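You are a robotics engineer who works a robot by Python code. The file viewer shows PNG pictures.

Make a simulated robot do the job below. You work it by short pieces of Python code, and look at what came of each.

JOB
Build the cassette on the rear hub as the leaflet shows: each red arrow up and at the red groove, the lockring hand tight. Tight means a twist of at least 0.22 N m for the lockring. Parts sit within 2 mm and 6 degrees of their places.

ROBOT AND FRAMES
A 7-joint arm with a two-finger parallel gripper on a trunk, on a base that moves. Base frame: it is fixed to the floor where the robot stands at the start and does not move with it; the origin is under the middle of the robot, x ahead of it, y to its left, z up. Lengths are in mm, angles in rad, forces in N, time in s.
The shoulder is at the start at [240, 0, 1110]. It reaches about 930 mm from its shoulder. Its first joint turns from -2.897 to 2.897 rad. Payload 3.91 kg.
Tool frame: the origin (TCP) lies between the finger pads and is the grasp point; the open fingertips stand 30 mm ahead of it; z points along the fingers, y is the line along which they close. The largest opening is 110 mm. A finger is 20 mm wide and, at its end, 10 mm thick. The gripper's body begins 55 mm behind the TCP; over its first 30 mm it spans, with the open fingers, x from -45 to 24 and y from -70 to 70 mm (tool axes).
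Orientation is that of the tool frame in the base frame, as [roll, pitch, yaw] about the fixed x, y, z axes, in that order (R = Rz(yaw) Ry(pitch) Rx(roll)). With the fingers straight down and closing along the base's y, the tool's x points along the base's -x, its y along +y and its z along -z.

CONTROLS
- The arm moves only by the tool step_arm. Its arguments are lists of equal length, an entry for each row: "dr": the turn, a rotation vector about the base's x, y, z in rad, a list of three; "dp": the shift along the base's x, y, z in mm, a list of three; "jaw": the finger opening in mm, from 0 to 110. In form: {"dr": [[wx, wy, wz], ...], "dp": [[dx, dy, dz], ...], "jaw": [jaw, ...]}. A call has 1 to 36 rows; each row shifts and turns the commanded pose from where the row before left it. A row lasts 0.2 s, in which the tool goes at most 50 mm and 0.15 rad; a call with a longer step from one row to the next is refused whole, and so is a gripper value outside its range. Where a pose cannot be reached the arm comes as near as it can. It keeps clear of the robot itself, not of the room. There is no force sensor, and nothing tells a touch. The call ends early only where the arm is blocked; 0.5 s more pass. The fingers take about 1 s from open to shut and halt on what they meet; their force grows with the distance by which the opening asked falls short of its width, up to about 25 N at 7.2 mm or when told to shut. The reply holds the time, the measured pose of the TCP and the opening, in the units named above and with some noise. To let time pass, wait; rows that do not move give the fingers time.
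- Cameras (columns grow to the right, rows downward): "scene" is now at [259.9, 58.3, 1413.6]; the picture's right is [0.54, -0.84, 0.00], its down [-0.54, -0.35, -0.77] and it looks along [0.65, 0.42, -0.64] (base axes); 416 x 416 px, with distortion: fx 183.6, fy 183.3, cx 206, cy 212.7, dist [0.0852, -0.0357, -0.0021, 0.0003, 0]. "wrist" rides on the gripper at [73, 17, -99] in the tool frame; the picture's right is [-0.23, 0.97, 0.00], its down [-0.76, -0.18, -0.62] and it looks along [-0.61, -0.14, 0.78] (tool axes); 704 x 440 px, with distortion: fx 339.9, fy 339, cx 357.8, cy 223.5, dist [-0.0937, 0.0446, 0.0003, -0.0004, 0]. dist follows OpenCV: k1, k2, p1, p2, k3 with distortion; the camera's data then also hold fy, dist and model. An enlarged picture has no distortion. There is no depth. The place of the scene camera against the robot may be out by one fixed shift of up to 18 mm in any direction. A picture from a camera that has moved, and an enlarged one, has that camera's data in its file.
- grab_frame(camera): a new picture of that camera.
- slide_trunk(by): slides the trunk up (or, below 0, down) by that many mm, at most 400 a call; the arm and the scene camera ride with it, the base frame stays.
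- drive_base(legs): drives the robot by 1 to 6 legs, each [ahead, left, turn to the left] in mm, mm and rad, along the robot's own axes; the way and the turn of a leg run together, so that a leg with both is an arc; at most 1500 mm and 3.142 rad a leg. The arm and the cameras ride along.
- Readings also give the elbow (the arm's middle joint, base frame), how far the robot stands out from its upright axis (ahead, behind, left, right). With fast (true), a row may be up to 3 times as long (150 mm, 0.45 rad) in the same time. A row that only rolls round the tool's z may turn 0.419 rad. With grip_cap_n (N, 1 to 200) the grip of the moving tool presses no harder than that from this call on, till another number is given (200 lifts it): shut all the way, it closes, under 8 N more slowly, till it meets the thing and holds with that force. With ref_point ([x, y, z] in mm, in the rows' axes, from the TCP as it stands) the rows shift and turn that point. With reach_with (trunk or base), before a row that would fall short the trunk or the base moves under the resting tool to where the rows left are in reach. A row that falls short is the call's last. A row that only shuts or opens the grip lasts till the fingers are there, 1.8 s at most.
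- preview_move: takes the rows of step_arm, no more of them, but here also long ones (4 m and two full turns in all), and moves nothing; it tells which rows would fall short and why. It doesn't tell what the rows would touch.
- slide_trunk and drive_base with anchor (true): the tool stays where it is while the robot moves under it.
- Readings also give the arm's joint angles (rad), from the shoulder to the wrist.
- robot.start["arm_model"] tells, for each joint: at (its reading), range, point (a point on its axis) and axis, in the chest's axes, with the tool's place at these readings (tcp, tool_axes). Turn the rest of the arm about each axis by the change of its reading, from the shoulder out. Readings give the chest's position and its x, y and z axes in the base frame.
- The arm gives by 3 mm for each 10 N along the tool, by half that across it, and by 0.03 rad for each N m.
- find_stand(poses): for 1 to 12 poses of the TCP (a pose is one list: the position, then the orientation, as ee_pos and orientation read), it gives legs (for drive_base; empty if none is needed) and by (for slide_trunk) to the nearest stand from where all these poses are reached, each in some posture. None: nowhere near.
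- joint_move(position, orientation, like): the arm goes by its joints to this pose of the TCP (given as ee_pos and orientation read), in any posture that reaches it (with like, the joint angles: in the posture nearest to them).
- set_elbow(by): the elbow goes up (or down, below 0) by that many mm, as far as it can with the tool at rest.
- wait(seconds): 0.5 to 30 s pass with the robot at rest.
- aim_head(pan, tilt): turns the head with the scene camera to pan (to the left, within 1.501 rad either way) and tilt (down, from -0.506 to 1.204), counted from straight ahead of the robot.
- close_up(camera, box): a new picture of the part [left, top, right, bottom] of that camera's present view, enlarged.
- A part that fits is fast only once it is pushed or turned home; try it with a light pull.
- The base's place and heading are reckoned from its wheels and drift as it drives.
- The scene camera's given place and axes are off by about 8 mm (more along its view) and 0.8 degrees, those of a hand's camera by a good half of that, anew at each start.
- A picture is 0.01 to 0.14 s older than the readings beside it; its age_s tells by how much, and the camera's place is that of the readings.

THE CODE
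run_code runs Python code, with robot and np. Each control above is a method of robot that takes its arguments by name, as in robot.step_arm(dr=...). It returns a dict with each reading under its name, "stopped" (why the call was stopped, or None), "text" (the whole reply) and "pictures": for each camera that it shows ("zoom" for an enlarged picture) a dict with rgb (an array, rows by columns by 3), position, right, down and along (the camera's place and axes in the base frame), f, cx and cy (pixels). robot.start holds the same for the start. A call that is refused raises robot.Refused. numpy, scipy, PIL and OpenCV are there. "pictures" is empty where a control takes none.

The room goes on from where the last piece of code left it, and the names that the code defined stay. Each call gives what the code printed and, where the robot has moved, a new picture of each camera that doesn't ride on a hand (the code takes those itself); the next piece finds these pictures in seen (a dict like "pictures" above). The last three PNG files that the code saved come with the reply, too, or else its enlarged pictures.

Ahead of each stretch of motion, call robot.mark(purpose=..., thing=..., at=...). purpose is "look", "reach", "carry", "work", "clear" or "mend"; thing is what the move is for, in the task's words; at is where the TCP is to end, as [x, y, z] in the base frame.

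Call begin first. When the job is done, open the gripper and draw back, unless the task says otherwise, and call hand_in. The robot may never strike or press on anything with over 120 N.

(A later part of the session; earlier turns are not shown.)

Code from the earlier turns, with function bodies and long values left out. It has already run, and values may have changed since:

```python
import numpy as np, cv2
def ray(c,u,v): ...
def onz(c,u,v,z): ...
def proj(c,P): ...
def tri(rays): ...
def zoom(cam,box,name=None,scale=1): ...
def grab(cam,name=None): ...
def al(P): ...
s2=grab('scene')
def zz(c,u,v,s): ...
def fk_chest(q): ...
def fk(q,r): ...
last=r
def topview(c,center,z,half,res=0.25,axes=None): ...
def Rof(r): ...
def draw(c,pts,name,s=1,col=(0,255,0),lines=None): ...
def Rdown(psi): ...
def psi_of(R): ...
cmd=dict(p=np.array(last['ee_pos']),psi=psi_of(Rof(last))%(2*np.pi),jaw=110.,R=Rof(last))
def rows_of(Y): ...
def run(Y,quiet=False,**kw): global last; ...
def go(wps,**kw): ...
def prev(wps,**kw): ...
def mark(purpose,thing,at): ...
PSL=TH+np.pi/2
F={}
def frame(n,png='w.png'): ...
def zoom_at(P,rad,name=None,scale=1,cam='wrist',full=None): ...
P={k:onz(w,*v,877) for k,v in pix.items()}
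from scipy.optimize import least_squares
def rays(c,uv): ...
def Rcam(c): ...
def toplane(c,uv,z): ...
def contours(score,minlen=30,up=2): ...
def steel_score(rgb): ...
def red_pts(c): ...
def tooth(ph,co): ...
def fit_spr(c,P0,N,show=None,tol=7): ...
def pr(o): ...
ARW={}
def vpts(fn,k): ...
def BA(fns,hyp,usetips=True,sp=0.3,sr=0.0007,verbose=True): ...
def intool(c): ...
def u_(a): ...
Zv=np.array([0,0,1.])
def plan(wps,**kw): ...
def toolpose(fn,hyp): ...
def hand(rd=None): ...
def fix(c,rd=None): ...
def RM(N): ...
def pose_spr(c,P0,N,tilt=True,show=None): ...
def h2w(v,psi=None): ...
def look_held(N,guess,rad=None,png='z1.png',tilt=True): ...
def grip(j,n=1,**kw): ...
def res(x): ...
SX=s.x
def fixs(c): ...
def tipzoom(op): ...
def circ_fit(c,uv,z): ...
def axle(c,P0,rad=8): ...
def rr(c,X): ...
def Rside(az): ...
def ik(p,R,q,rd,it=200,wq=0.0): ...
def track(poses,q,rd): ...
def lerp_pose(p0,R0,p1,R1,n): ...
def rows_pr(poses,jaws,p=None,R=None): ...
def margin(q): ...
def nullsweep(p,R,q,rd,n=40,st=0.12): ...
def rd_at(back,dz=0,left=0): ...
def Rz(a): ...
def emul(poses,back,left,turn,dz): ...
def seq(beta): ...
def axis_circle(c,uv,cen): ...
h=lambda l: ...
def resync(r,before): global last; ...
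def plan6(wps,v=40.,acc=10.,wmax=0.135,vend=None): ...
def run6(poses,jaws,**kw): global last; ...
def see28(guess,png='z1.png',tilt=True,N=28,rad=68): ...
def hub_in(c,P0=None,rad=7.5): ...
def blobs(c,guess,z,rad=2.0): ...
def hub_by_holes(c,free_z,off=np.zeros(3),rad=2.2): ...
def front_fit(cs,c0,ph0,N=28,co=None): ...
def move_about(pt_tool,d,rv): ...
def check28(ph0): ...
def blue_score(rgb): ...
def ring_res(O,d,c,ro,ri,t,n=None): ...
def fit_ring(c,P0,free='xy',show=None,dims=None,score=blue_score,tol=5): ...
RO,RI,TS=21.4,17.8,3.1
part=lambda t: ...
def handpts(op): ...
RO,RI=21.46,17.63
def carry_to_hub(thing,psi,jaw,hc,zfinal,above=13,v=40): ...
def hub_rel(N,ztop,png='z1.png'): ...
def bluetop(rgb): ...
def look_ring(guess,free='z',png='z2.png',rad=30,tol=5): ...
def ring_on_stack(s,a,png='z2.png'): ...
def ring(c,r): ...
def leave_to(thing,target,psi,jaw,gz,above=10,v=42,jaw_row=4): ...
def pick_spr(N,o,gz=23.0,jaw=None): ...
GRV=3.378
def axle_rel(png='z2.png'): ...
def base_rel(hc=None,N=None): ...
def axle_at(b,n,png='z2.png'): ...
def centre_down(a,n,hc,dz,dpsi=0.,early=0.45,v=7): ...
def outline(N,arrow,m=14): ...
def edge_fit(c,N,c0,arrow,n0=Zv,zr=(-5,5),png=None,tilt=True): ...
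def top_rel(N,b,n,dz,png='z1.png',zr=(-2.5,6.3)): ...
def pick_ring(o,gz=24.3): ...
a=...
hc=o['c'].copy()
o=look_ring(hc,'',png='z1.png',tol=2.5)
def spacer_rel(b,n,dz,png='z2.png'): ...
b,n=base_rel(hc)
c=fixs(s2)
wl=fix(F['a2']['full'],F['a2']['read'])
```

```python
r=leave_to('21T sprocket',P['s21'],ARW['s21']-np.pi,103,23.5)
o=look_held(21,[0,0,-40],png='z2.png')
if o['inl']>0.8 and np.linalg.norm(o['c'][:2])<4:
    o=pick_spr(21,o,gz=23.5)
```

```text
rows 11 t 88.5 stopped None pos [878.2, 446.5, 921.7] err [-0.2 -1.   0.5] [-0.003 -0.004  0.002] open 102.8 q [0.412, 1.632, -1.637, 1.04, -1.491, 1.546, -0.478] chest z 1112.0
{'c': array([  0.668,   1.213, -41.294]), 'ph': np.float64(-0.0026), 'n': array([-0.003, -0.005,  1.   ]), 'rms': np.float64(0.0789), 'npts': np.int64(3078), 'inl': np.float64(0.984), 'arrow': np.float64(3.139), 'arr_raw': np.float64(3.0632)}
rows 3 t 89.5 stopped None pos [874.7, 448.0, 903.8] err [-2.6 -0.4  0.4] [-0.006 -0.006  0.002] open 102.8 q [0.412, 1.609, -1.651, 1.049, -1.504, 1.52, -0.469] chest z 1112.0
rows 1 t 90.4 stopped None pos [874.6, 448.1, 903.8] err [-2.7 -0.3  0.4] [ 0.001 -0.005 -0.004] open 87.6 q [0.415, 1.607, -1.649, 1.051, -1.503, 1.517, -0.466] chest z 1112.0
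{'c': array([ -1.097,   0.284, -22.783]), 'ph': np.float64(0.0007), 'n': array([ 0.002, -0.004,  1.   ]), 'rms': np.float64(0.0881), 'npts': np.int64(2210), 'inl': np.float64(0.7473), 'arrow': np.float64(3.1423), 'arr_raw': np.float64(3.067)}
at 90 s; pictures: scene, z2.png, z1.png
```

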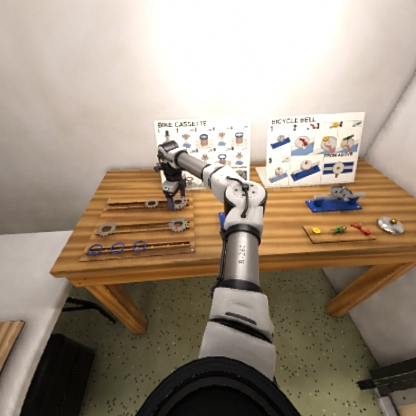

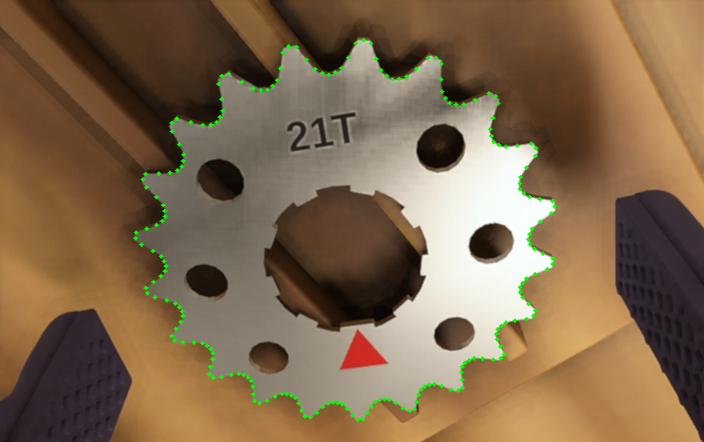

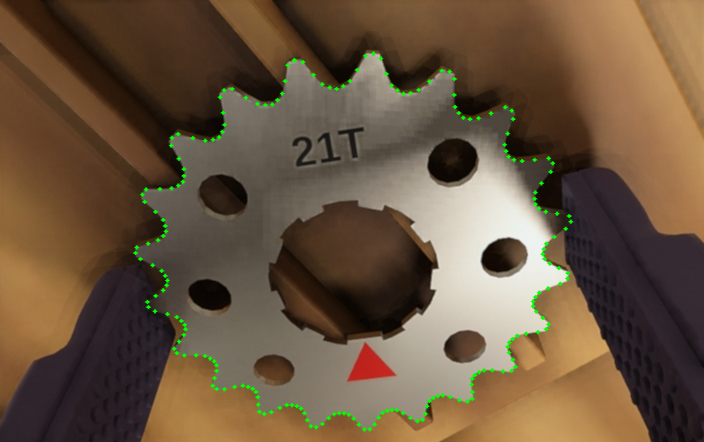

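```python
GAP={28:0.,24:0.,16:0.,21:np.pi/42,18:np.pi/18,14:np.pi/14}   # gap direction minus arrow direction
ARW['s21']-=GAP[21];ARW['s18']+=GAP[18];ARW['s14']-=GAP[14];print(ARW)
_outline=outline
def outline(N,arrow,m=14): return _outline(N,arrow+GAP[N],m)
def arrow_of(o,N):
    st=2*np.pi/N;g=o['ph']+st/2-GAP[N];a=g+np.round((o['arr_raw']-g)/st)*st
    print('arrow in hand %.4f (red mark %.4f)'%(a,o['arr_raw']));return a
harr=arrow_of(o,21);hc=o['c'].copy()
r=carry_to_hub('21T sprocket',GRV-harr,cmd['jaw'],hc,985.5+30.7,above=9,v=34)
def held_now(N,hc,harr,png='z1.png'):
    c=intool(zoom_at(hc,RM(N)+12,full=intool(grab('wrist'))));x,sc=edge_fit(c,N,hc,harr,Zv,(0,0),png)
    print('held',x.round(3),'score %.2f'%sc,'was',hc.round(2),round(harr,3),'arrow world %.3f'%(x[3]+psi_of(hand()[1])));return x
x=held_now(21,hc,harr)
b,n=base_rel(hc,21);a=axle_at(b,n)
```

```text
{'s16': np.float64(2.7681528058875244), 's24': np.float64(4.774909244346355), 's18': np.float64(3.116779787288875), 's28': np.float64(3.361166504864188), 's14': np.float64(2.157457913489352), 's21': np.float64(4.42624305511757)}
arrow in hand 3.0675 (red mark 3.0670)
rows 14 t 93.6 stopped None pos [821.5, 195.9, 1056.5] err [-0.3 -0.6 -1.1] [-0.007 -0.001 -0.002] open 87.6 q [1.051, 1.855, -1.496, 1.477, -1.299, 1.672, 0.398] chest z 1112.0
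held [ -1.224   0.254 -22.796   3.066   0.002  -0.006] score 0.68 was [ -1.1    0.28 -22.78] 3.068 arrow world 3.375
28T [ -2.51   2.09 -76.26] fk guess [ -1.97   1.06 -74.65] arrow 3.374 inl 0.87 1952
axle [ -2.14   1.84 -38.46] r 4.98 505
at 94 s; pictures: scene, z1.png, z2.png
```

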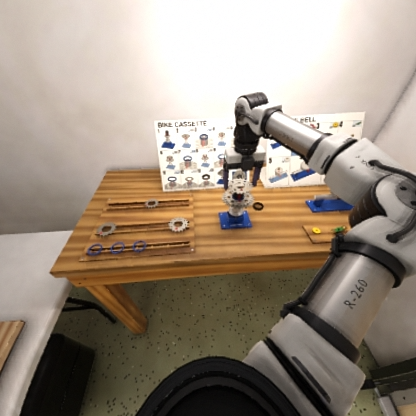

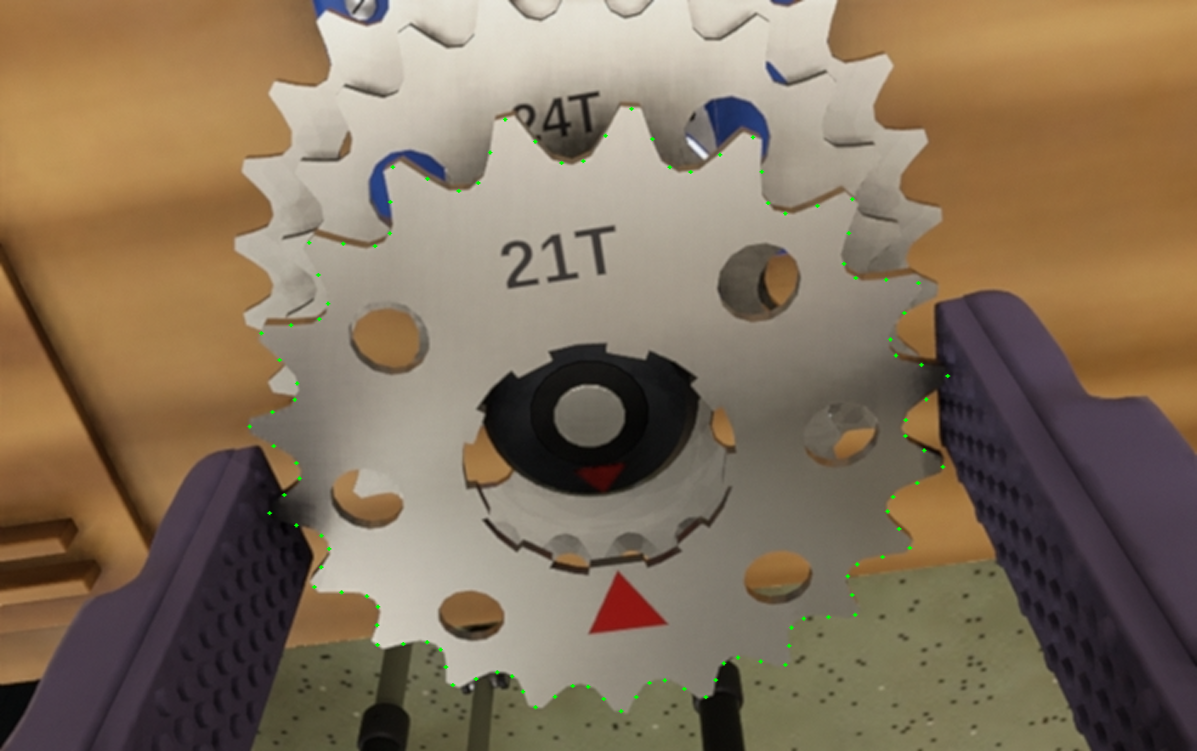

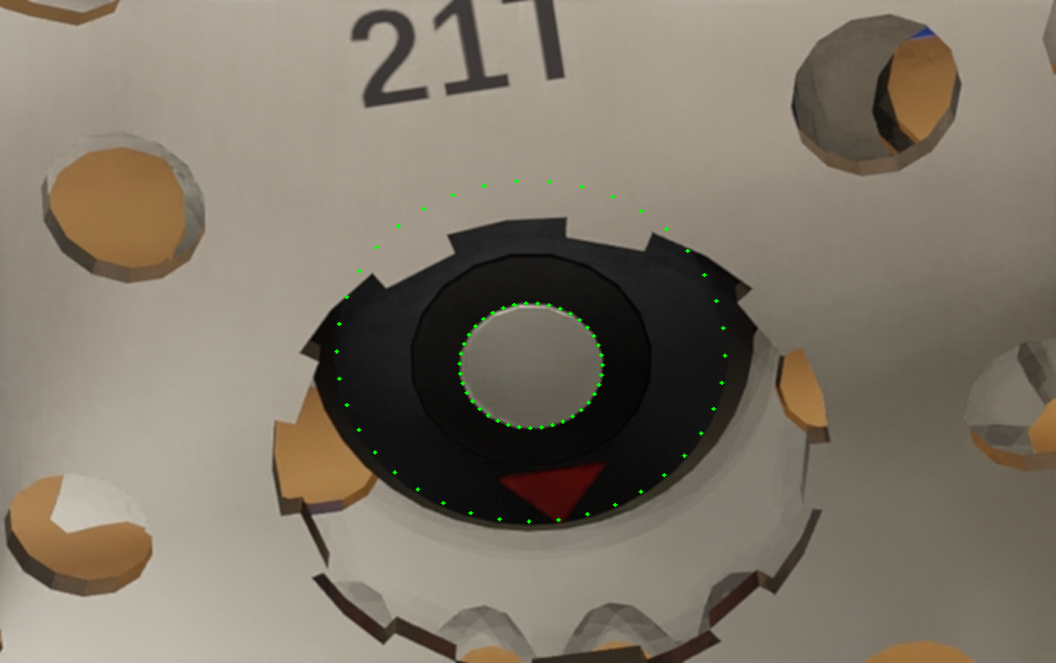

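```python
def seat_spr(N,a,n,b,hc,harr,below):
    "below: height of the sprocket under the fingertips over the 28T"
    r=centre_down(a,n,hc,hc[2]-a[2]+1.5)
    b,n=base_rel(hc,N);a=axle_at(b,n)
    off=np.linalg.norm((a-hc)[:2]);ar=(harr+psi_of(hand()[1]))%(2*np.pi);print('off %.2f arrow %.3f'%(off,ar))
    if off>1.3 or abs(ar-GRV)>0.02: return False
    r=centre_down(a,n,hc,-b[2]-below-31.0,early=0.12,v=6)
    x=held_now(N,hc,harr);b,n=base_rel(hc,N)
    return abs(x[2]-hc[2])<0.8 and abs(-b[2]-below-31)<1.2 and np.abs(x[4:]).max()<0.03
def let_go(N,over,jaw):
    mark('clear','%dT sprocket'%N,hand()[0]);r=grip(jaw)
    b,n=base_rel(np.array([0,0,-26.]),N);return top_rel(N,b,n,over,png='z3.png')
if seat_spr(21,a,n,b,hc,harr,5.0): x=let_go(21,10.0,101)
```

```text
shift [-1.05  1.46]
rows 4 t 94.7 stopped None pos [820.1, 197.8, 1038.6] err [-0.2  0.3 -1.8] [-0.008 -0.    -0.002] open 87.6 q [1.056, 1.834, -1.513, 1.501, -1.316, 1.649, 0.41] chest z 1112.0
28T [ -1.61   0.66 -59.29] fk guess [ -0.95  -0.5  -57.63] arrow 3.373 inl 0.88 2007
axle [ -1.31   0.42 -21.49] r 4.97 515
off 0.26 arrow 3.377
shift [-0.22  0.14]
rows 5 t 96.0 stopped None pos [818.0, 195.8, 1016.3] err [-2.1 -1.8 -0.8] [-0.005 -0.    -0.002] open 87.6 q [1.063, 1.806, -1.539, 1.525, -1.34, 1.616, 0.419] chest z 1112.0
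held [ -1.212   0.264 -22.941   3.066   0.005  -0.009] score 0.72 was [ -1.1    0.28 -22.78] 3.068 arrow world 3.375
28T [ -1.01   0.51 -36.12] fk guess [ -0.28  -0.43 -34.52] arrow 3.374 inl 0.78 2305
rows 1 t 96.8 stopped None pos [818.0, 195.9, 1016.2] err [-2.1 -1.7 -0.9] [-0.005 -0.    -0.002] open 101.7 q [1.063, 1.806, -1.539, 1.525, -1.34, 1.616, 0.421] chest z 1112.0
28T [ -0.99   0.48 -35.93] fk guess [ -0.19  -0.45 -34.58] arrow 3.374 inl 0.66 3137
21T: over 28T 9.96, aside [-0.15 -0.19] arrow 3.376 tilt [ 0.004 -0.003] score 0.68 in hand [ -1.14   0.25 -25.97]
at 97 s; pictures: scene, z2.png, z1.png, z3.png
```

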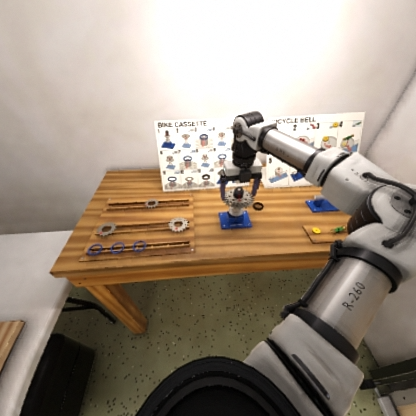

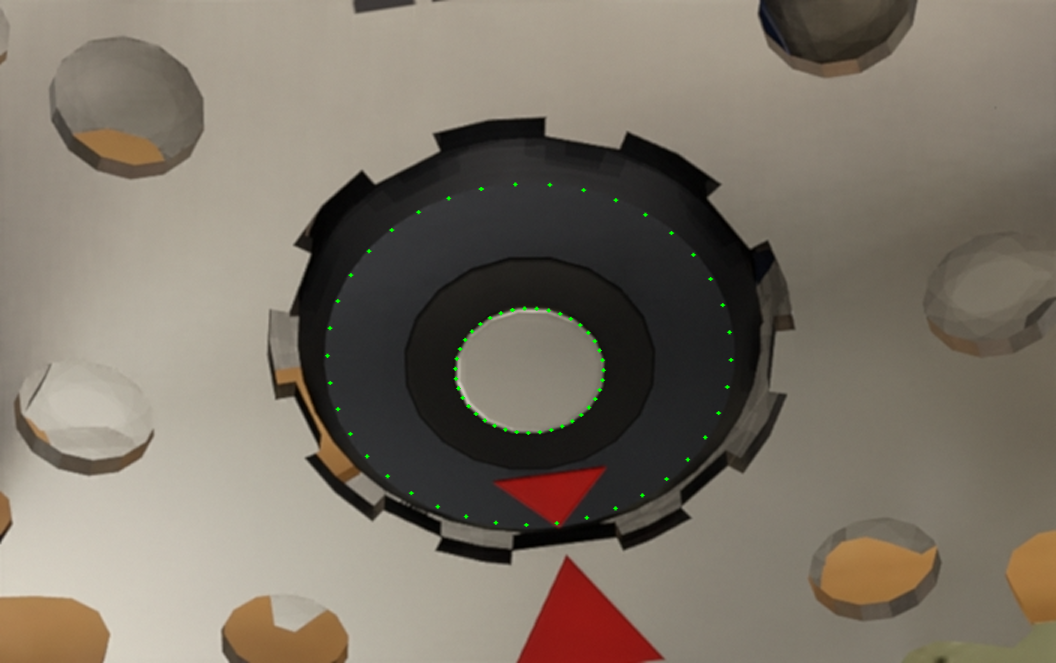

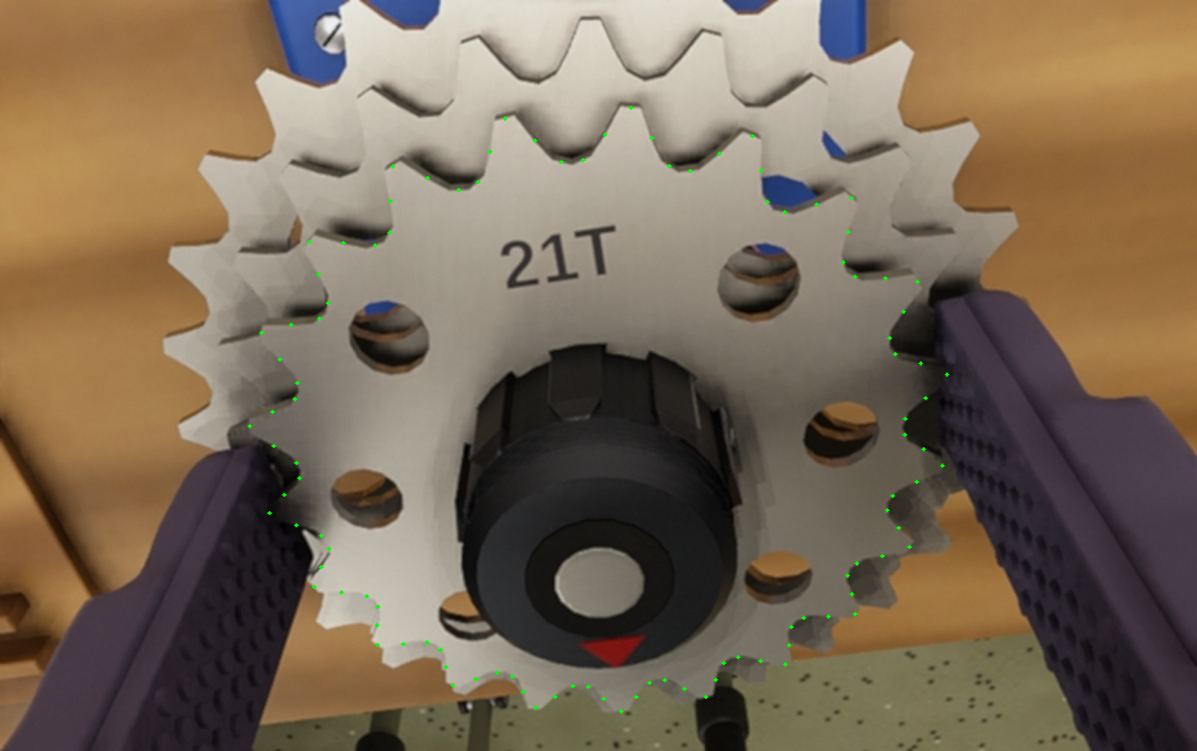

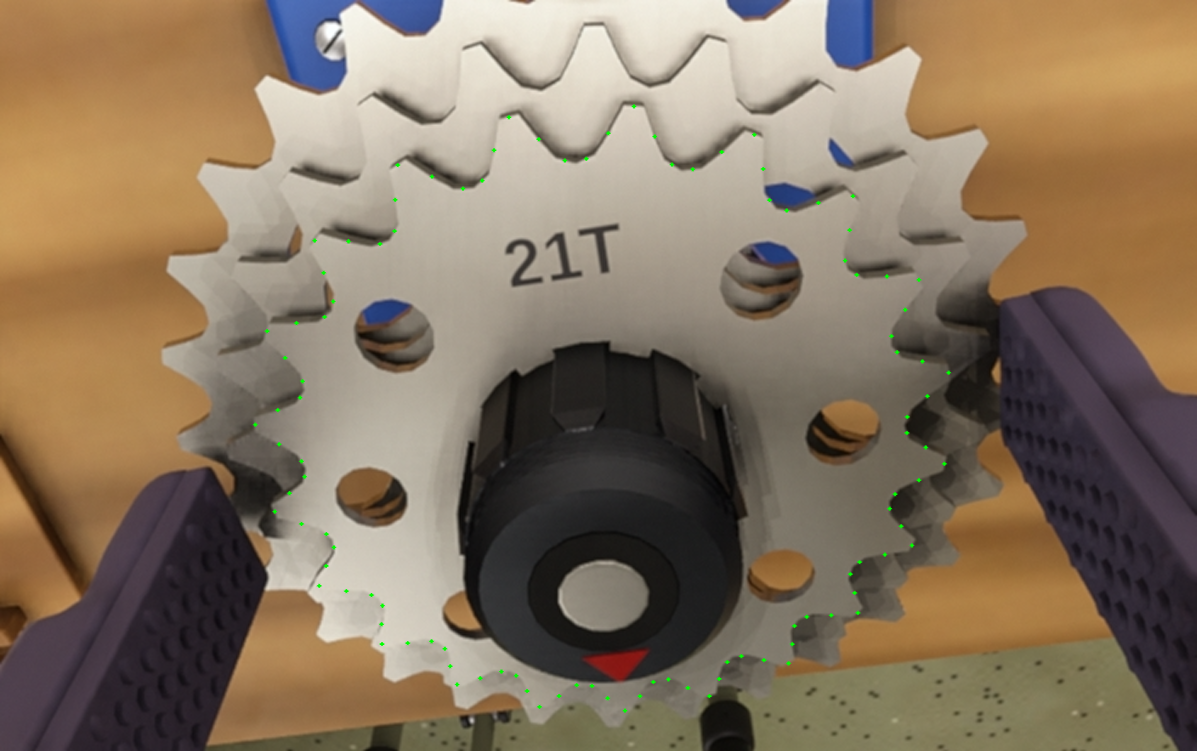

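```python
def fetch_spacer(name,key,below,psi=PSL-0.2):
    r=leave_to(name,P[key]-Zv*0.7,psi,58,24.3,above=10,jaw_row=5)
    o=look_ring([0,0,-40],'z',png=None)
    assert o['inl']>0.8 and np.linalg.norm(o['c'][:2])<4
    o=pick_ring(o);hc=o['c'].copy()
    assert 41<last['opening']<44 and o['inl']>0.55
    r=carry_to_hub(name,cmd['psi'],38,hc,980.5+below+30.8,above=9)
    o=look_ring(hc,'',png='z1.png',tol=2.5)
    assert np.linalg.norm(o['c']-hc)<0.6
    b,n=base_rel(hc);a=axle_at(b,n)
    return o['c'].copy(),a,b,n
hc,a,b,n=fetch_spacer('third spacer','r3',10.0)
```

```text
rows 17 t 100.6 stopped None pos [631.3, 515.5, 921.5] err [-0.9 -1.5 -0.3] [ 0.    -0.004 -0.006] open 58.1 q [0.513, 1.686, -1.611, 1.888, -1.478, 1.497, 0.016] chest z 1109.2
ring {'c': array([ -0.51,   0.52, -39.58]), 'n': array([0., 0.]), 'inl': 1.0, 'npts': 1857}
rows 3 t 101.5 stopped None pos [630.0, 516.3, 905.5] err [-1.7 -0.2 -1. ] [ 0.    -0.004 -0.006] open 58.1 q [0.511, 1.667, -1.637, 1.89, -1.504, 1.477, 0.019] chest z 1109.2
rows 1 t 102.5 stopped None pos [629.9, 516.3, 905.5] err [-1.8 -0.2 -1. ] [ 0.    -0.004 -0.006] open 42.0 q [0.511, 1.667, -1.637, 1.89, -1.504, 1.477, 0.019] chest z 1109.2
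ring {'c': array([ -0.45,   0.12, -24.03]), 'n': array([0., 0.]), 'inl': 0.77, 'npts': 1850}
rows 15 t 105.9 stopped None pos [819.6, 194.8, 1056.5] err [-0.4 -1.6 -1.1] [ 0.002 -0.005 -0.004] open 42.0 q [1.049, 1.766, -1.395, 1.487, -1.391, 1.754, -0.883] chest z 1111.5
ring {'c': array([ -0.38,   0.09, -24.03]), 'n': array([0., 0.]), 'inl': 0.66, 'npts': 1895}
28T [  1.08   0.98 -76.64] fk guess [ -0.33   1.57 -75.48] arrow 3.374 inl 0.73 2913
axle [  1.31   0.35 -38.84] r 4.87 492
at 106 s; pictures: scene, z3.png, z1.png, z2.png
```

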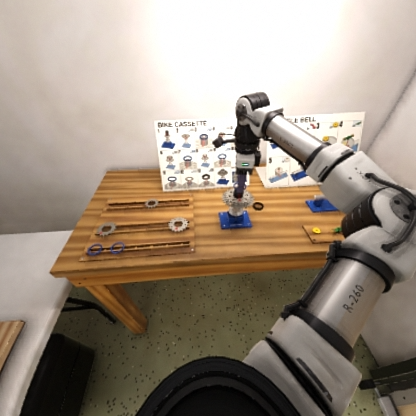

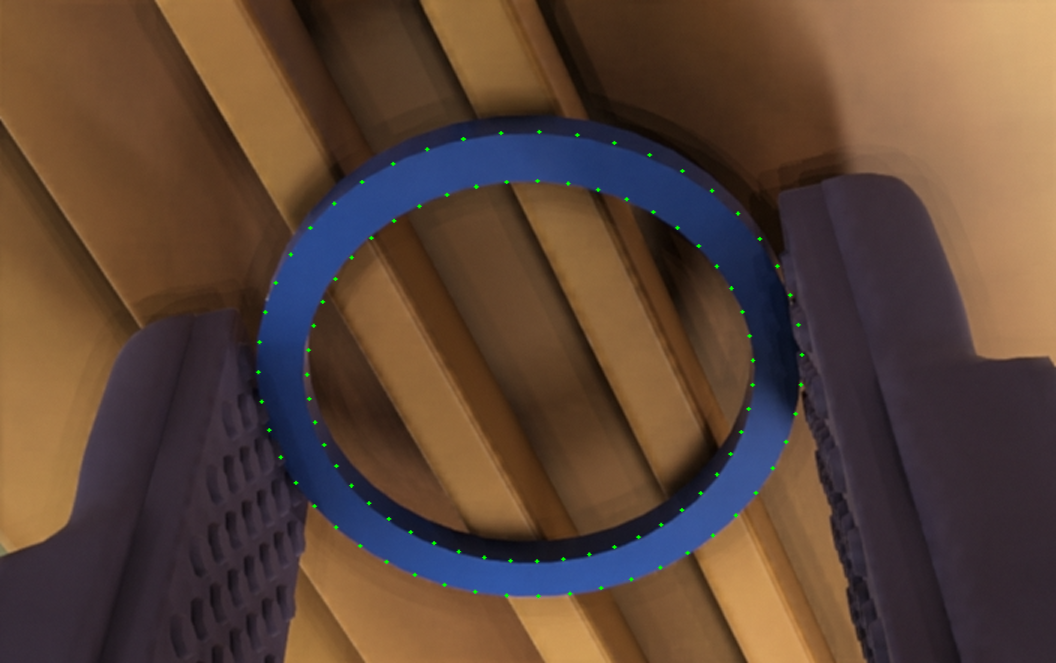

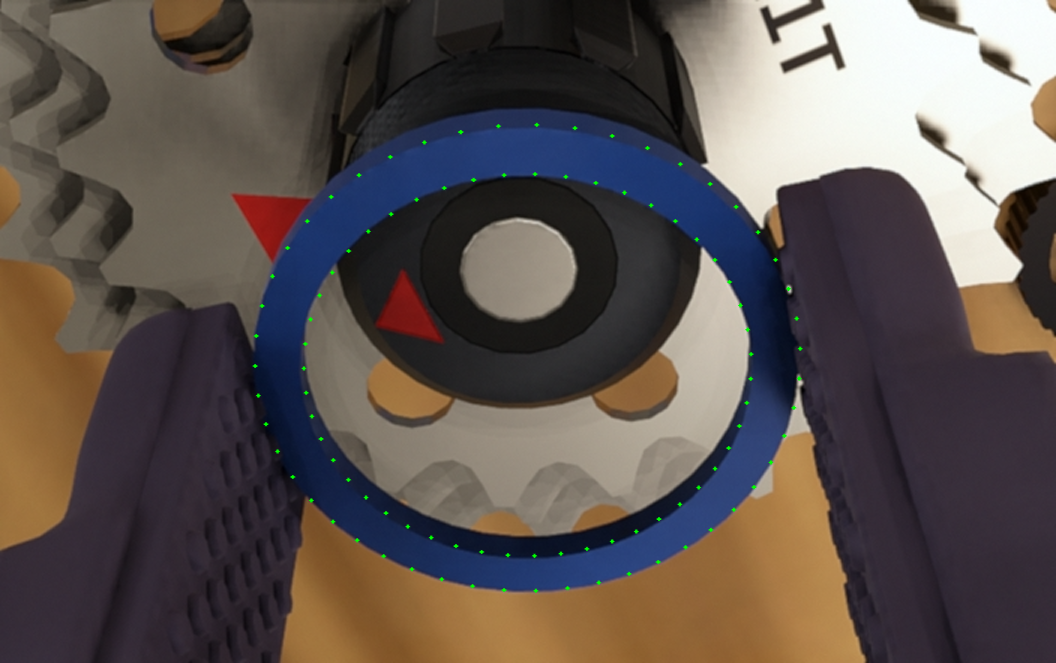

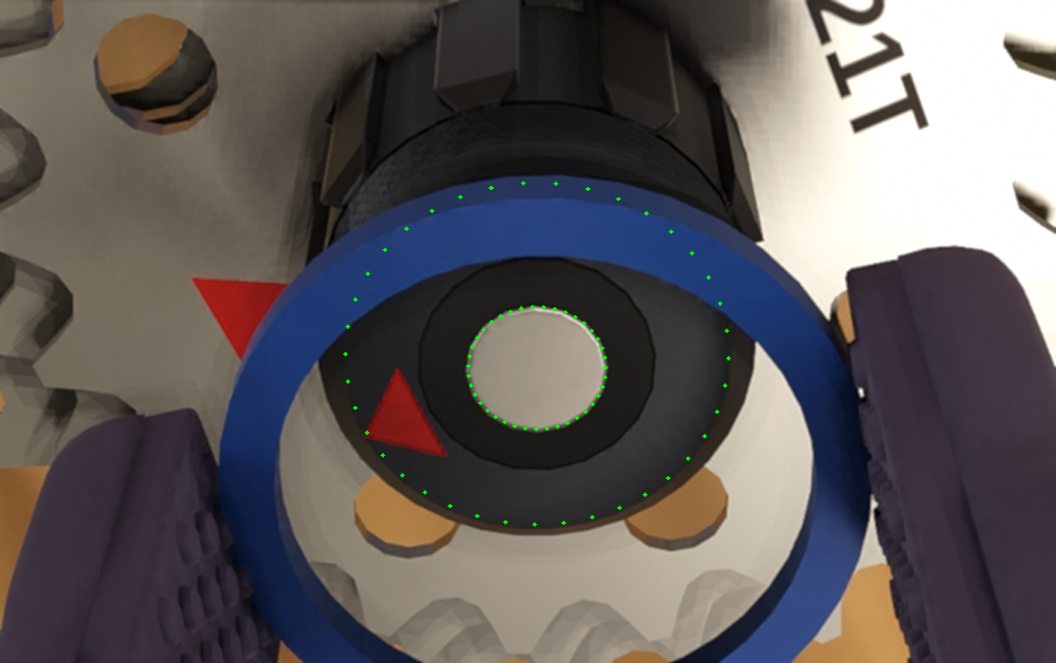

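```python
def seat_spacer(name,hc,a,b,n,below):
    r=centre_down(a,n,hc,-b[2]-below-30.6,early=0.22,v=7)
    o=look_ring(hc,'',png='z1.png',tol=2.5);b,n=base_rel(hc)
    assert np.linalg.norm(o['c']-hc)<0.6 and abs(-b[2]-below-30.6)<1.5
    mark('clear',name,hand()[0]);r=grip(60)
    b,n=base_rel(hc);spacer_rel(b,n,below+3.15)
seat_spacer('third spacer',hc,a,b,n,10.0)
```

```text
shift [1.72 0.18]
rows 7 t 107.8 stopped None pos [819.8, 197.1, 1020.0] err [ 0.1 -1.1 -1.6] [-0.001 -0.006 -0.006] open 42.0 q [1.059, 1.721, -1.436, 1.527, -1.429, 1.705, -0.866] chest z 1111.5
ring {'c': array([ -0.52,   0.43, -24.03]), 'n': array([0., 0.]), 'inl': 0.7, 'npts': 1109}
28T [ -1.2    0.43 -40.73] fk guess [ -1.86   0.9  -39.74] arrow 3.371 inl 0.64 3544
rows 1 t 108.5 stopped None pos [819.8, 197.1, 1019.9] err [ 0.1 -1.1 -1.7] [ 0.001 -0.004 -0.003] open 60.0 q [1.059, 1.721, -1.436, 1.527, -1.429, 1.705, -0.866] chest z 1111.5
28T [ -1.2    0.28 -40.46] fk guess [ -1.93   0.83 -39.74] arrow 3.375 inl 0.66 3494
spacer, if seated, is aside by [ 0.43 -0.06] inl 0.91 1000
at 109 s; pictures: scene, z1.png, z2.png
```

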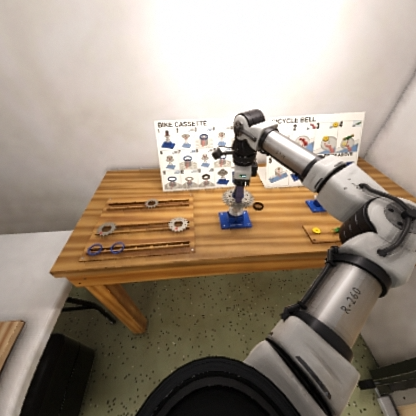

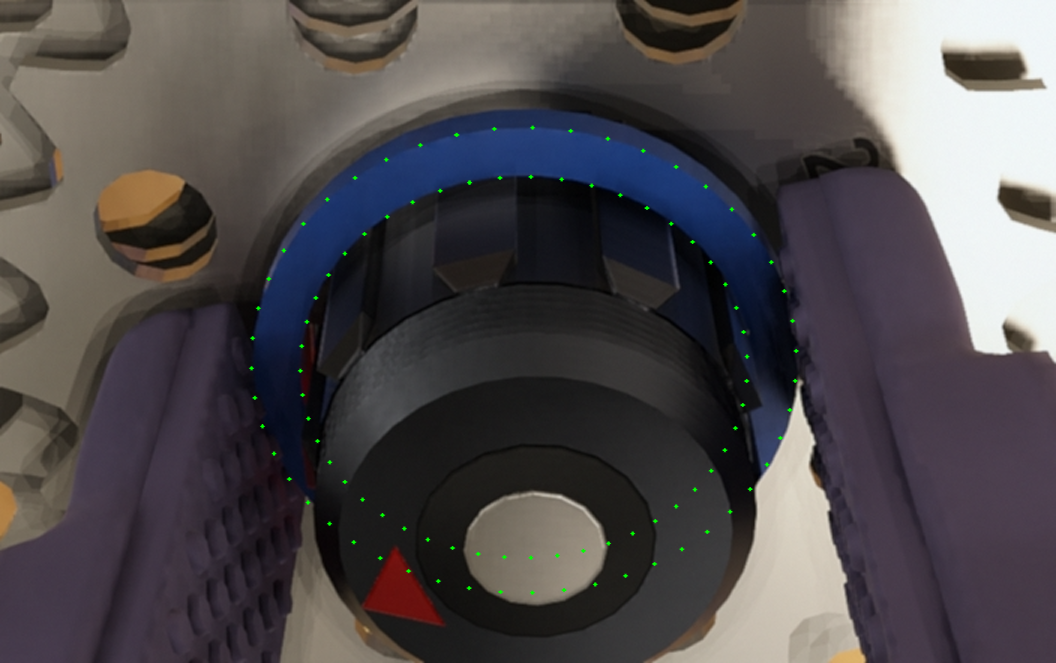

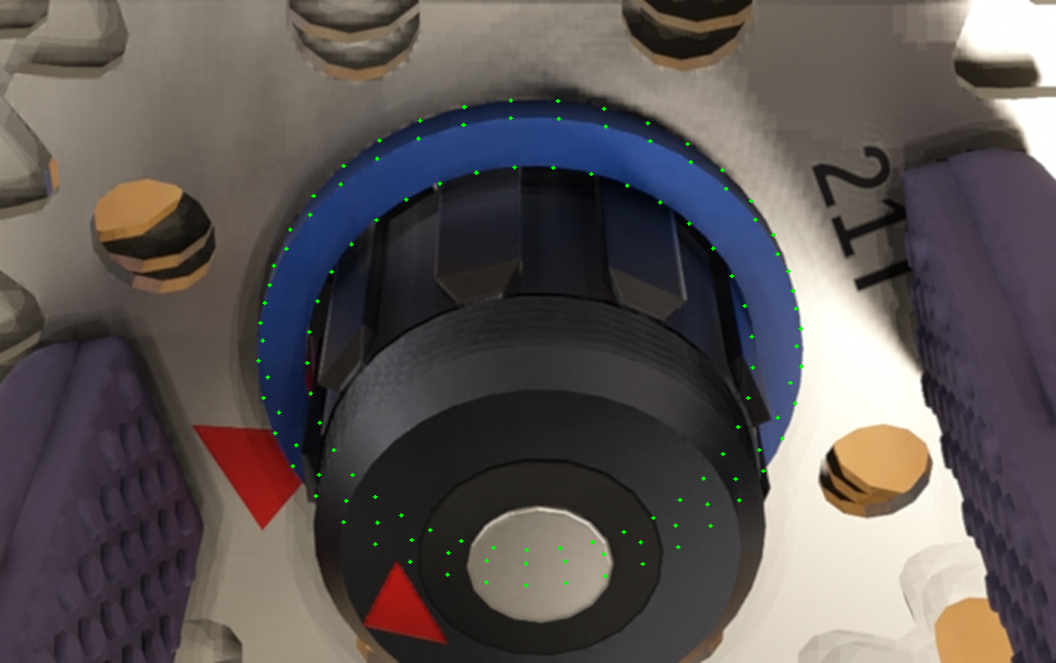

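```python
def fetch_spr(N,psi,below,gz=23.8):
    k='s%d'%N;name='%dT sprocket'%N
    r=leave_to(name,P[k],psi,round(2*(RM(N)+3.2)+14),gz)
    o=look_held(N,[0,0,-40],png=None)
    assert o['inl']>0.7 and np.linalg.norm(o['c'][:2])<4
    o=pick_spr(N,o,gz=gz)
    assert abs(last['opening']-2*(RM(N)+2.5))<2.5 and np.abs(o['n'][:2]).max()<0.03
    harr=arrow_of(o,N);hc=o['c'].copy()
    assert abs(harr+psi-ARW[k])<0.15
    r=carry_to_hub(name,GRV-harr,cmd['jaw'],hc,980.5+below+31,above=9,v=36)
    x=held_now(N,hc,harr,'z3.png')
    b,n=base_rel(hc,N);a=axle_at(b,n)
    return hc,harr,a,b,n
hc,harr,a,b,n=fetch_spr(18,ARW['s18']-np.pi/2,10.0)
```

```text
rows 11 t 111.3 stopped None pos [748.9, 411.0, 921.5] err [-2.4 -0.6  0.3] [0.    0.001 0.002] open 91.0 q [0.719, 1.625, -1.583, 1.696, -1.52, 1.552, -0.312] chest z 1111.3
{'c': array([ -0.558,   0.264, -40.897]), 'ph': np.float64(0.1732), 'n': array([0.   , 0.001, 1.   ]), 'rms': np.float64(0.0567), 'npts': np.int64(3031), 'inl': np.float64(0.9099), 'arrow': np.float64(1.3949), 'arr_raw': np.float64(1.5679)}
rows 3 t 112.2 stopped None pos [749.0, 410.6, 903.9] err [-2.  -0.5 -0.2] [0.    0.001 0.002] open 91.0 q [0.721, 1.604, -1.609, 1.698, -1.545, 1.529, -0.314] chest z 1111.3
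rows 1 t 113.0 stopped None pos [749.1, 410.3, 904.0] err [-1.9 -0.8 -0.1] [0.    0.001 0.002] open 75.4 q [0.721, 1.604, -1.609, 1.698, -1.545, 1.529, -0.314] chest z 1111.3
{'c': array([  0.144,   0.291, -23.659]), 'ph': np.float64(0.1729), 'n': array([0.   , 0.002, 1.   ]), 'rms': np.float64(0.0871), 'npts': np.int64(1943), 'inl': np.float64(0.6308), 'arrow': np.float64(1.7437), 'arr_raw': np.float64(1.576)}
arrow in hand 1.5692 (red mark 1.5760)
rows 13 t 116.1 stopped None pos [818.2, 195.6, 1057.5] err [-0.8 -0.4 -0.1] [-0.005 -0.002 -0.002] open 75.4 q [1.051, 1.792, -1.419, 1.487, -1.365, 1.737, -1.077] chest z 1112.6
held [  0.601   0.21  -22.415   1.569  -0.017   0.001] score 0.62 was [  0.14   0.29 -23.66] 1.569 arrow world 3.376
28T [  0.16  -0.28 -77.24] fk guess [  0.31  -1.77 -78.01] arrow 3.375 inl 0.68 2597
axle [  0.06  -0.84 -39.44] r 4.81 488
at 116 s; pictures: scene, z1.png, z3.png, z2.png
```

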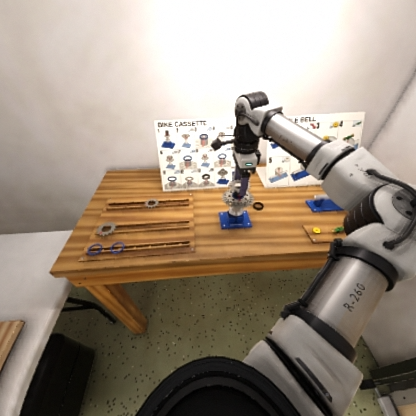

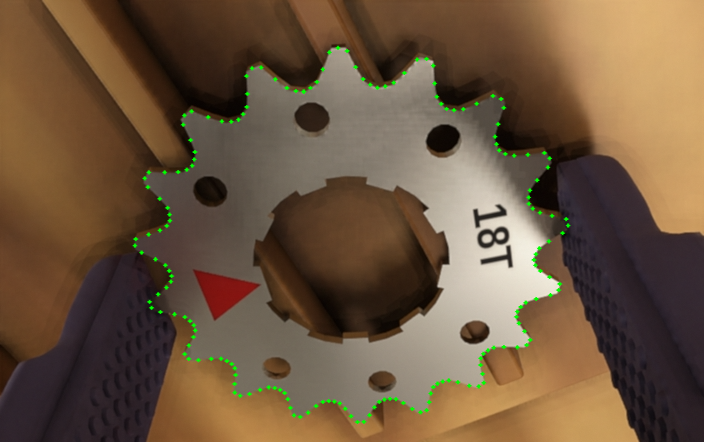

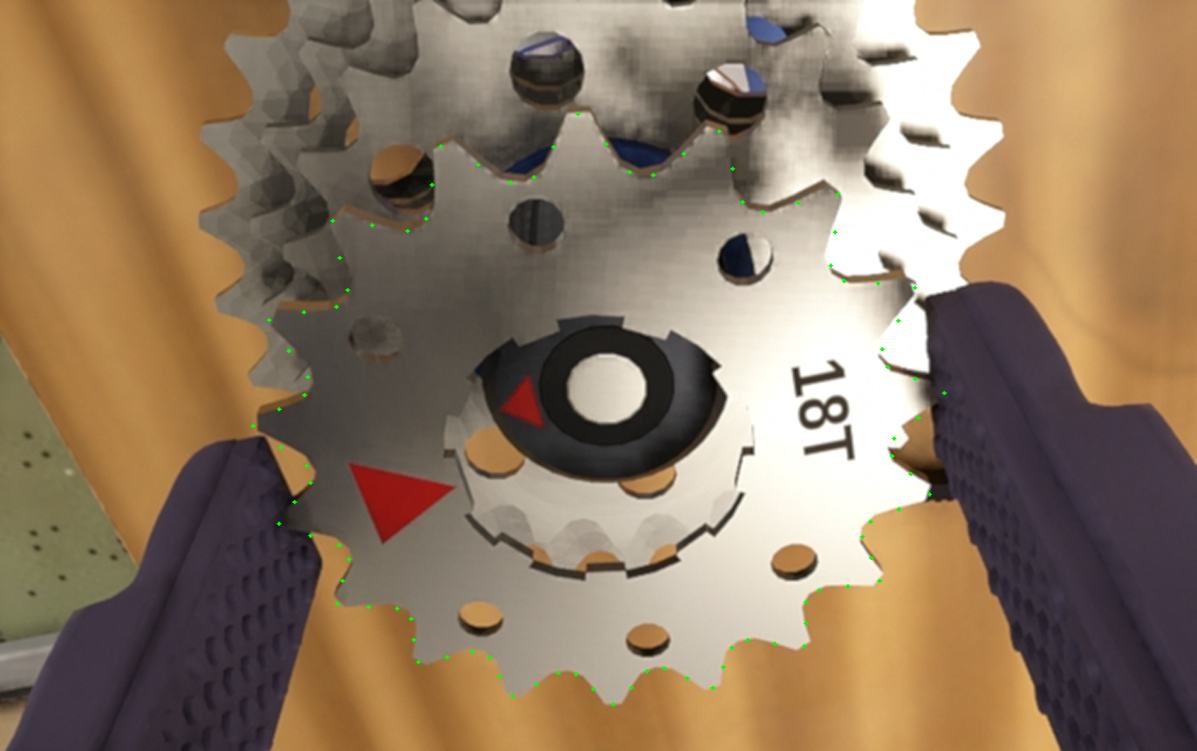

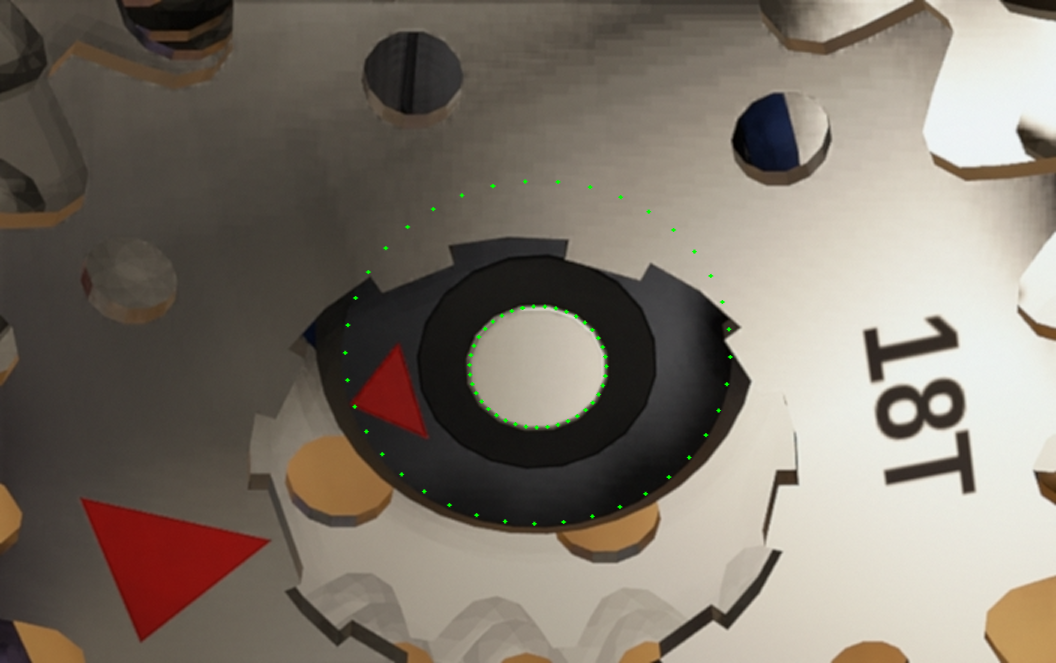

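```python
def red_mark(hc,harr,N):
    g=hc+ (24.2 if N>14 else 22)*u_(harr);c=intool(zoom_at(g,14,full=intool(grab('wrist'))))
    im=c['rgb'].astype(float);m=(im[...,0]>50)&(im[...,1]<0.42*im[...,0])&(im[...,2]<0.45*im[...,0]);v,u=np.nonzero(m)
    X=toplane(c,np.c_[u,v],hc[2])-hc;r=np.linalg.norm(X,axis=1);X=X[(r>18)&(np.linalg.norm(X+hc-g,axis=1)<8)]
    return X.mean(0)[:2] if len(X)>20 else None
def seat_spr(N,a,n,b,hc,harr,below,gap=1.0):
    m0=red_mark(hc,harr,N);print('mark',m0,np.arctan2(m0[1],m0[0]),harr)
    r=centre_down(a,n,hc,hc[2]-a[2]+1.5)
    b,n=base_rel(hc,N);a=axle_at(b,n)
    off=np.linalg.norm((a-hc)[:2]);ar=(harr+psi_of(hand()[1]))%(2*np.pi);print('off %.2f arrow %.3f'%(off,ar))
    if off>1.3 or abs(ar-GRV)>0.02: return False
    r=centre_down(a,n,hc,-b[2]-below-30-gap,early=0.15,v=6)
    x=held_now(N,hc,harr);b,n=base_rel(hc,N);m1=red_mark(hc,harr,N);print('mark',m1)
    return (m1 is None or np.linalg.norm(m1-m0)<0.6) and abs(x[2]-hc[2])<1.6 and abs(-b[2]-below-30-gap)<1.2
if seat_spr(18,a,n,b,hc,harr,10.0): x=let_go(18,15.0,89)
```

```text
mark [ 0.076 24.445] 1.5676978892650397 1.5691558489525987
shift [-0.17 -1.15]
rows 4 t 117.2 stopped None pos [819.2, 195.8, 1040.3] err [-0.9 -0.3 -0. ] [-0.005 -0.002 -0.002] open 75.4 q [1.054, 1.77, -1.44, 1.501, -1.386, 1.714, -1.075] chest z 1112.6
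28T [  1.1    0.7  -59.37] fk guess [  1.19  -0.58 -60.28] arrow 3.375 inl 0.62 2760
axle [  0.98   0.13 -21.57] r 4.85 502
off 0.85 arrow 3.376
shift [ 0.85 -0.16]
rows 4 t 118.5 stopped None pos [819.6, 195.2, 1021.4] err [-0.5 -1.8 -0.5] [ 0.003 -0.001 -0.003] open 75.4 q [1.059, 1.744, -1.457, 1.518, -1.401, 1.688, -1.07] chest z 1112.6
held [  0.149   0.309 -23.648   1.569   0.001   0.002] score 0.59 was [  0.14   0.29 -23.66] 1.569 arrow world 3.375
28T [ -0.28   0.85 -41.47] fk guess [ -0.77  -0.38 -42.4 ] arrow 3.374 inl 0.67 3053
mark [ 0.087 24.58 ]
rows 1 t 119.0 stopped None pos [819.7, 195.2, 1021.3] err [-0.4 -1.8 -0.6] [ 0.003 -0.001 -0.003] open 89.7 q [1.059, 1.744, -1.457, 1.518, -1.401, 1.688, -1.07] chest z 1112.6
28T [ -0.32   0.89 -41.23] fk guess [ -0.79  -0.48 -42.4 ] arrow 3.373 inl 0.65 3428
18T: over 28T 14.91, aside [ 0.2  -0.45] arrow 3.376 tilt [0.012 0.002] score 0.57 in hand [ -0.07   0.42 -26.32]
at 119 s; pictures: scene, z2.png, z1.png, z3.png
```

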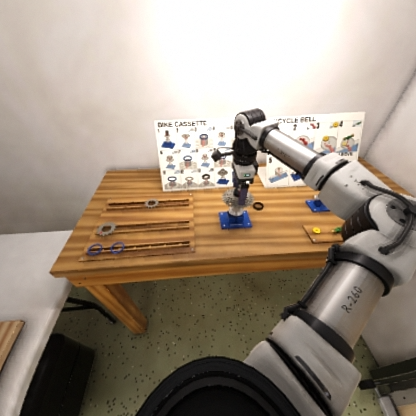

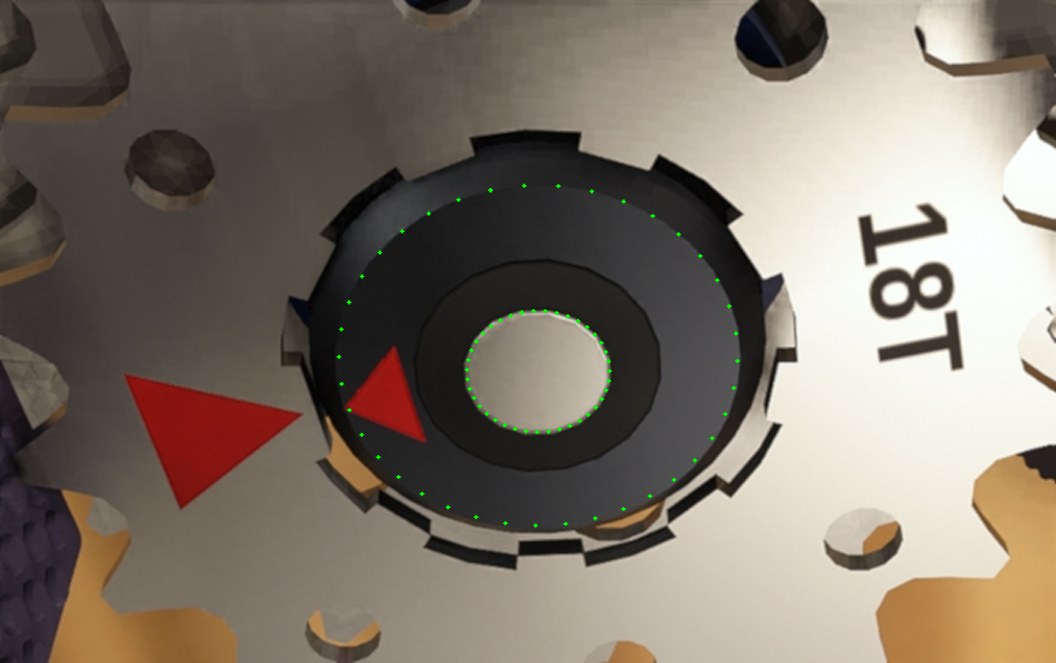

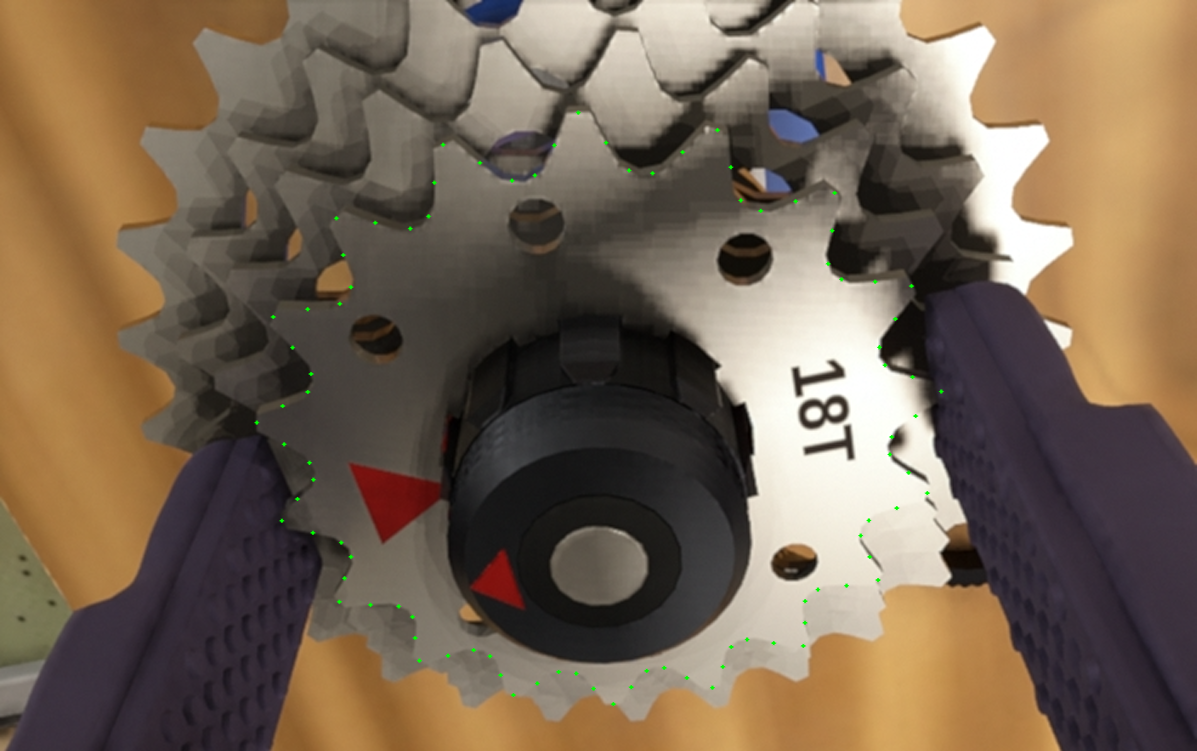

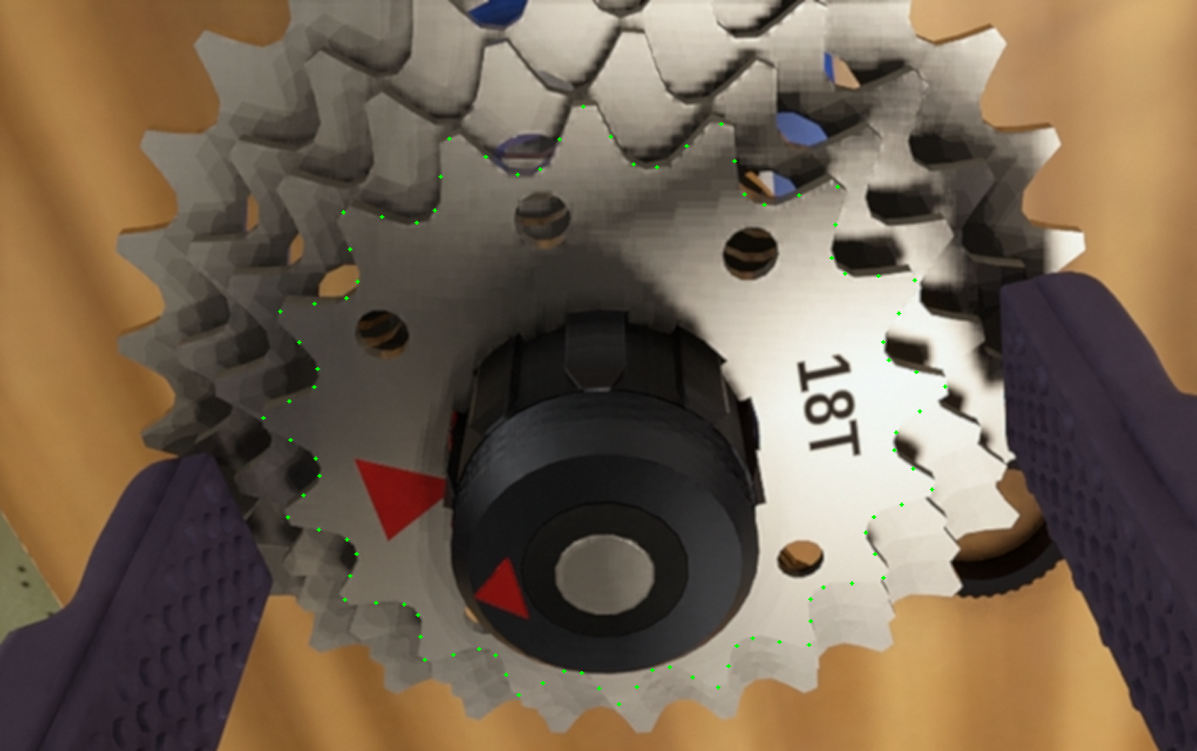

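```python
hc,a,b,n=fetch_spacer('fourth spacer','r2',15.0,psi=PSL)
```

```text
rows 15 t 122.5 stopped None pos [614.8, 585.5, 921.4] err [-0.5 -1.4 -0.4] [-0.002 -0.005 -0.003] open 58.5 q [0.316, 1.709, -1.649, 1.752, -1.452, 1.471, -0.131] chest z 1112.6
ring {'c': array([  0.18,   0.82, -40.04]), 'n': array([0., 0.]), 'inl': 1.0, 'npts': 1861}
rows 3 t 123.6 stopped None pos [613.7, 586.8, 906.1] err [-0.7 -0.1  0.1] [-0.002 -0.006 -0.003] open 58.5 q [0.312, 1.689, -1.674, 1.754, -1.477, 1.452, -0.126] chest z 1112.6
rows 1 t 124.5 stopped None pos [613.8, 586.7, 906.1] err [-0.6 -0.2  0.1] [-0.002 -0.006 -0.003] open 42.0 q [0.312, 1.691, -1.674, 1.754, -1.477, 1.45, -0.126] chest z 1112.6
ring {'c': array([ -0.53,   0.15, -24.46]), 'n': array([0., 0.]), 'inl': 0.8, 'npts': 1922}
rows 17 t 128.4 stopped None pos [818.4, 197.1, 1056.3] err [-2.4  0.1 -1.3] [-0.002 -0.006 -0.003] open 42.0 q [1.051, 1.798, -1.428, 1.487, -1.358, 1.726, -1.086] chest z 1112.6
ring {'c': array([ -0.48,   0.1 , -24.46]), 'n': array([0., 0.]), 'inl': 0.62, 'npts': 1956}
28T [ -0.89   0.92 -77.12] fk guess [ -0.58  -0.69 -77.1 ] arrow 3.374 inl 0.65 3174
axle [ -0.93   0.23 -39.32] r 4.81 487
at 128 s; pictures: scene, z3.png, z1.png, z2.png
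```

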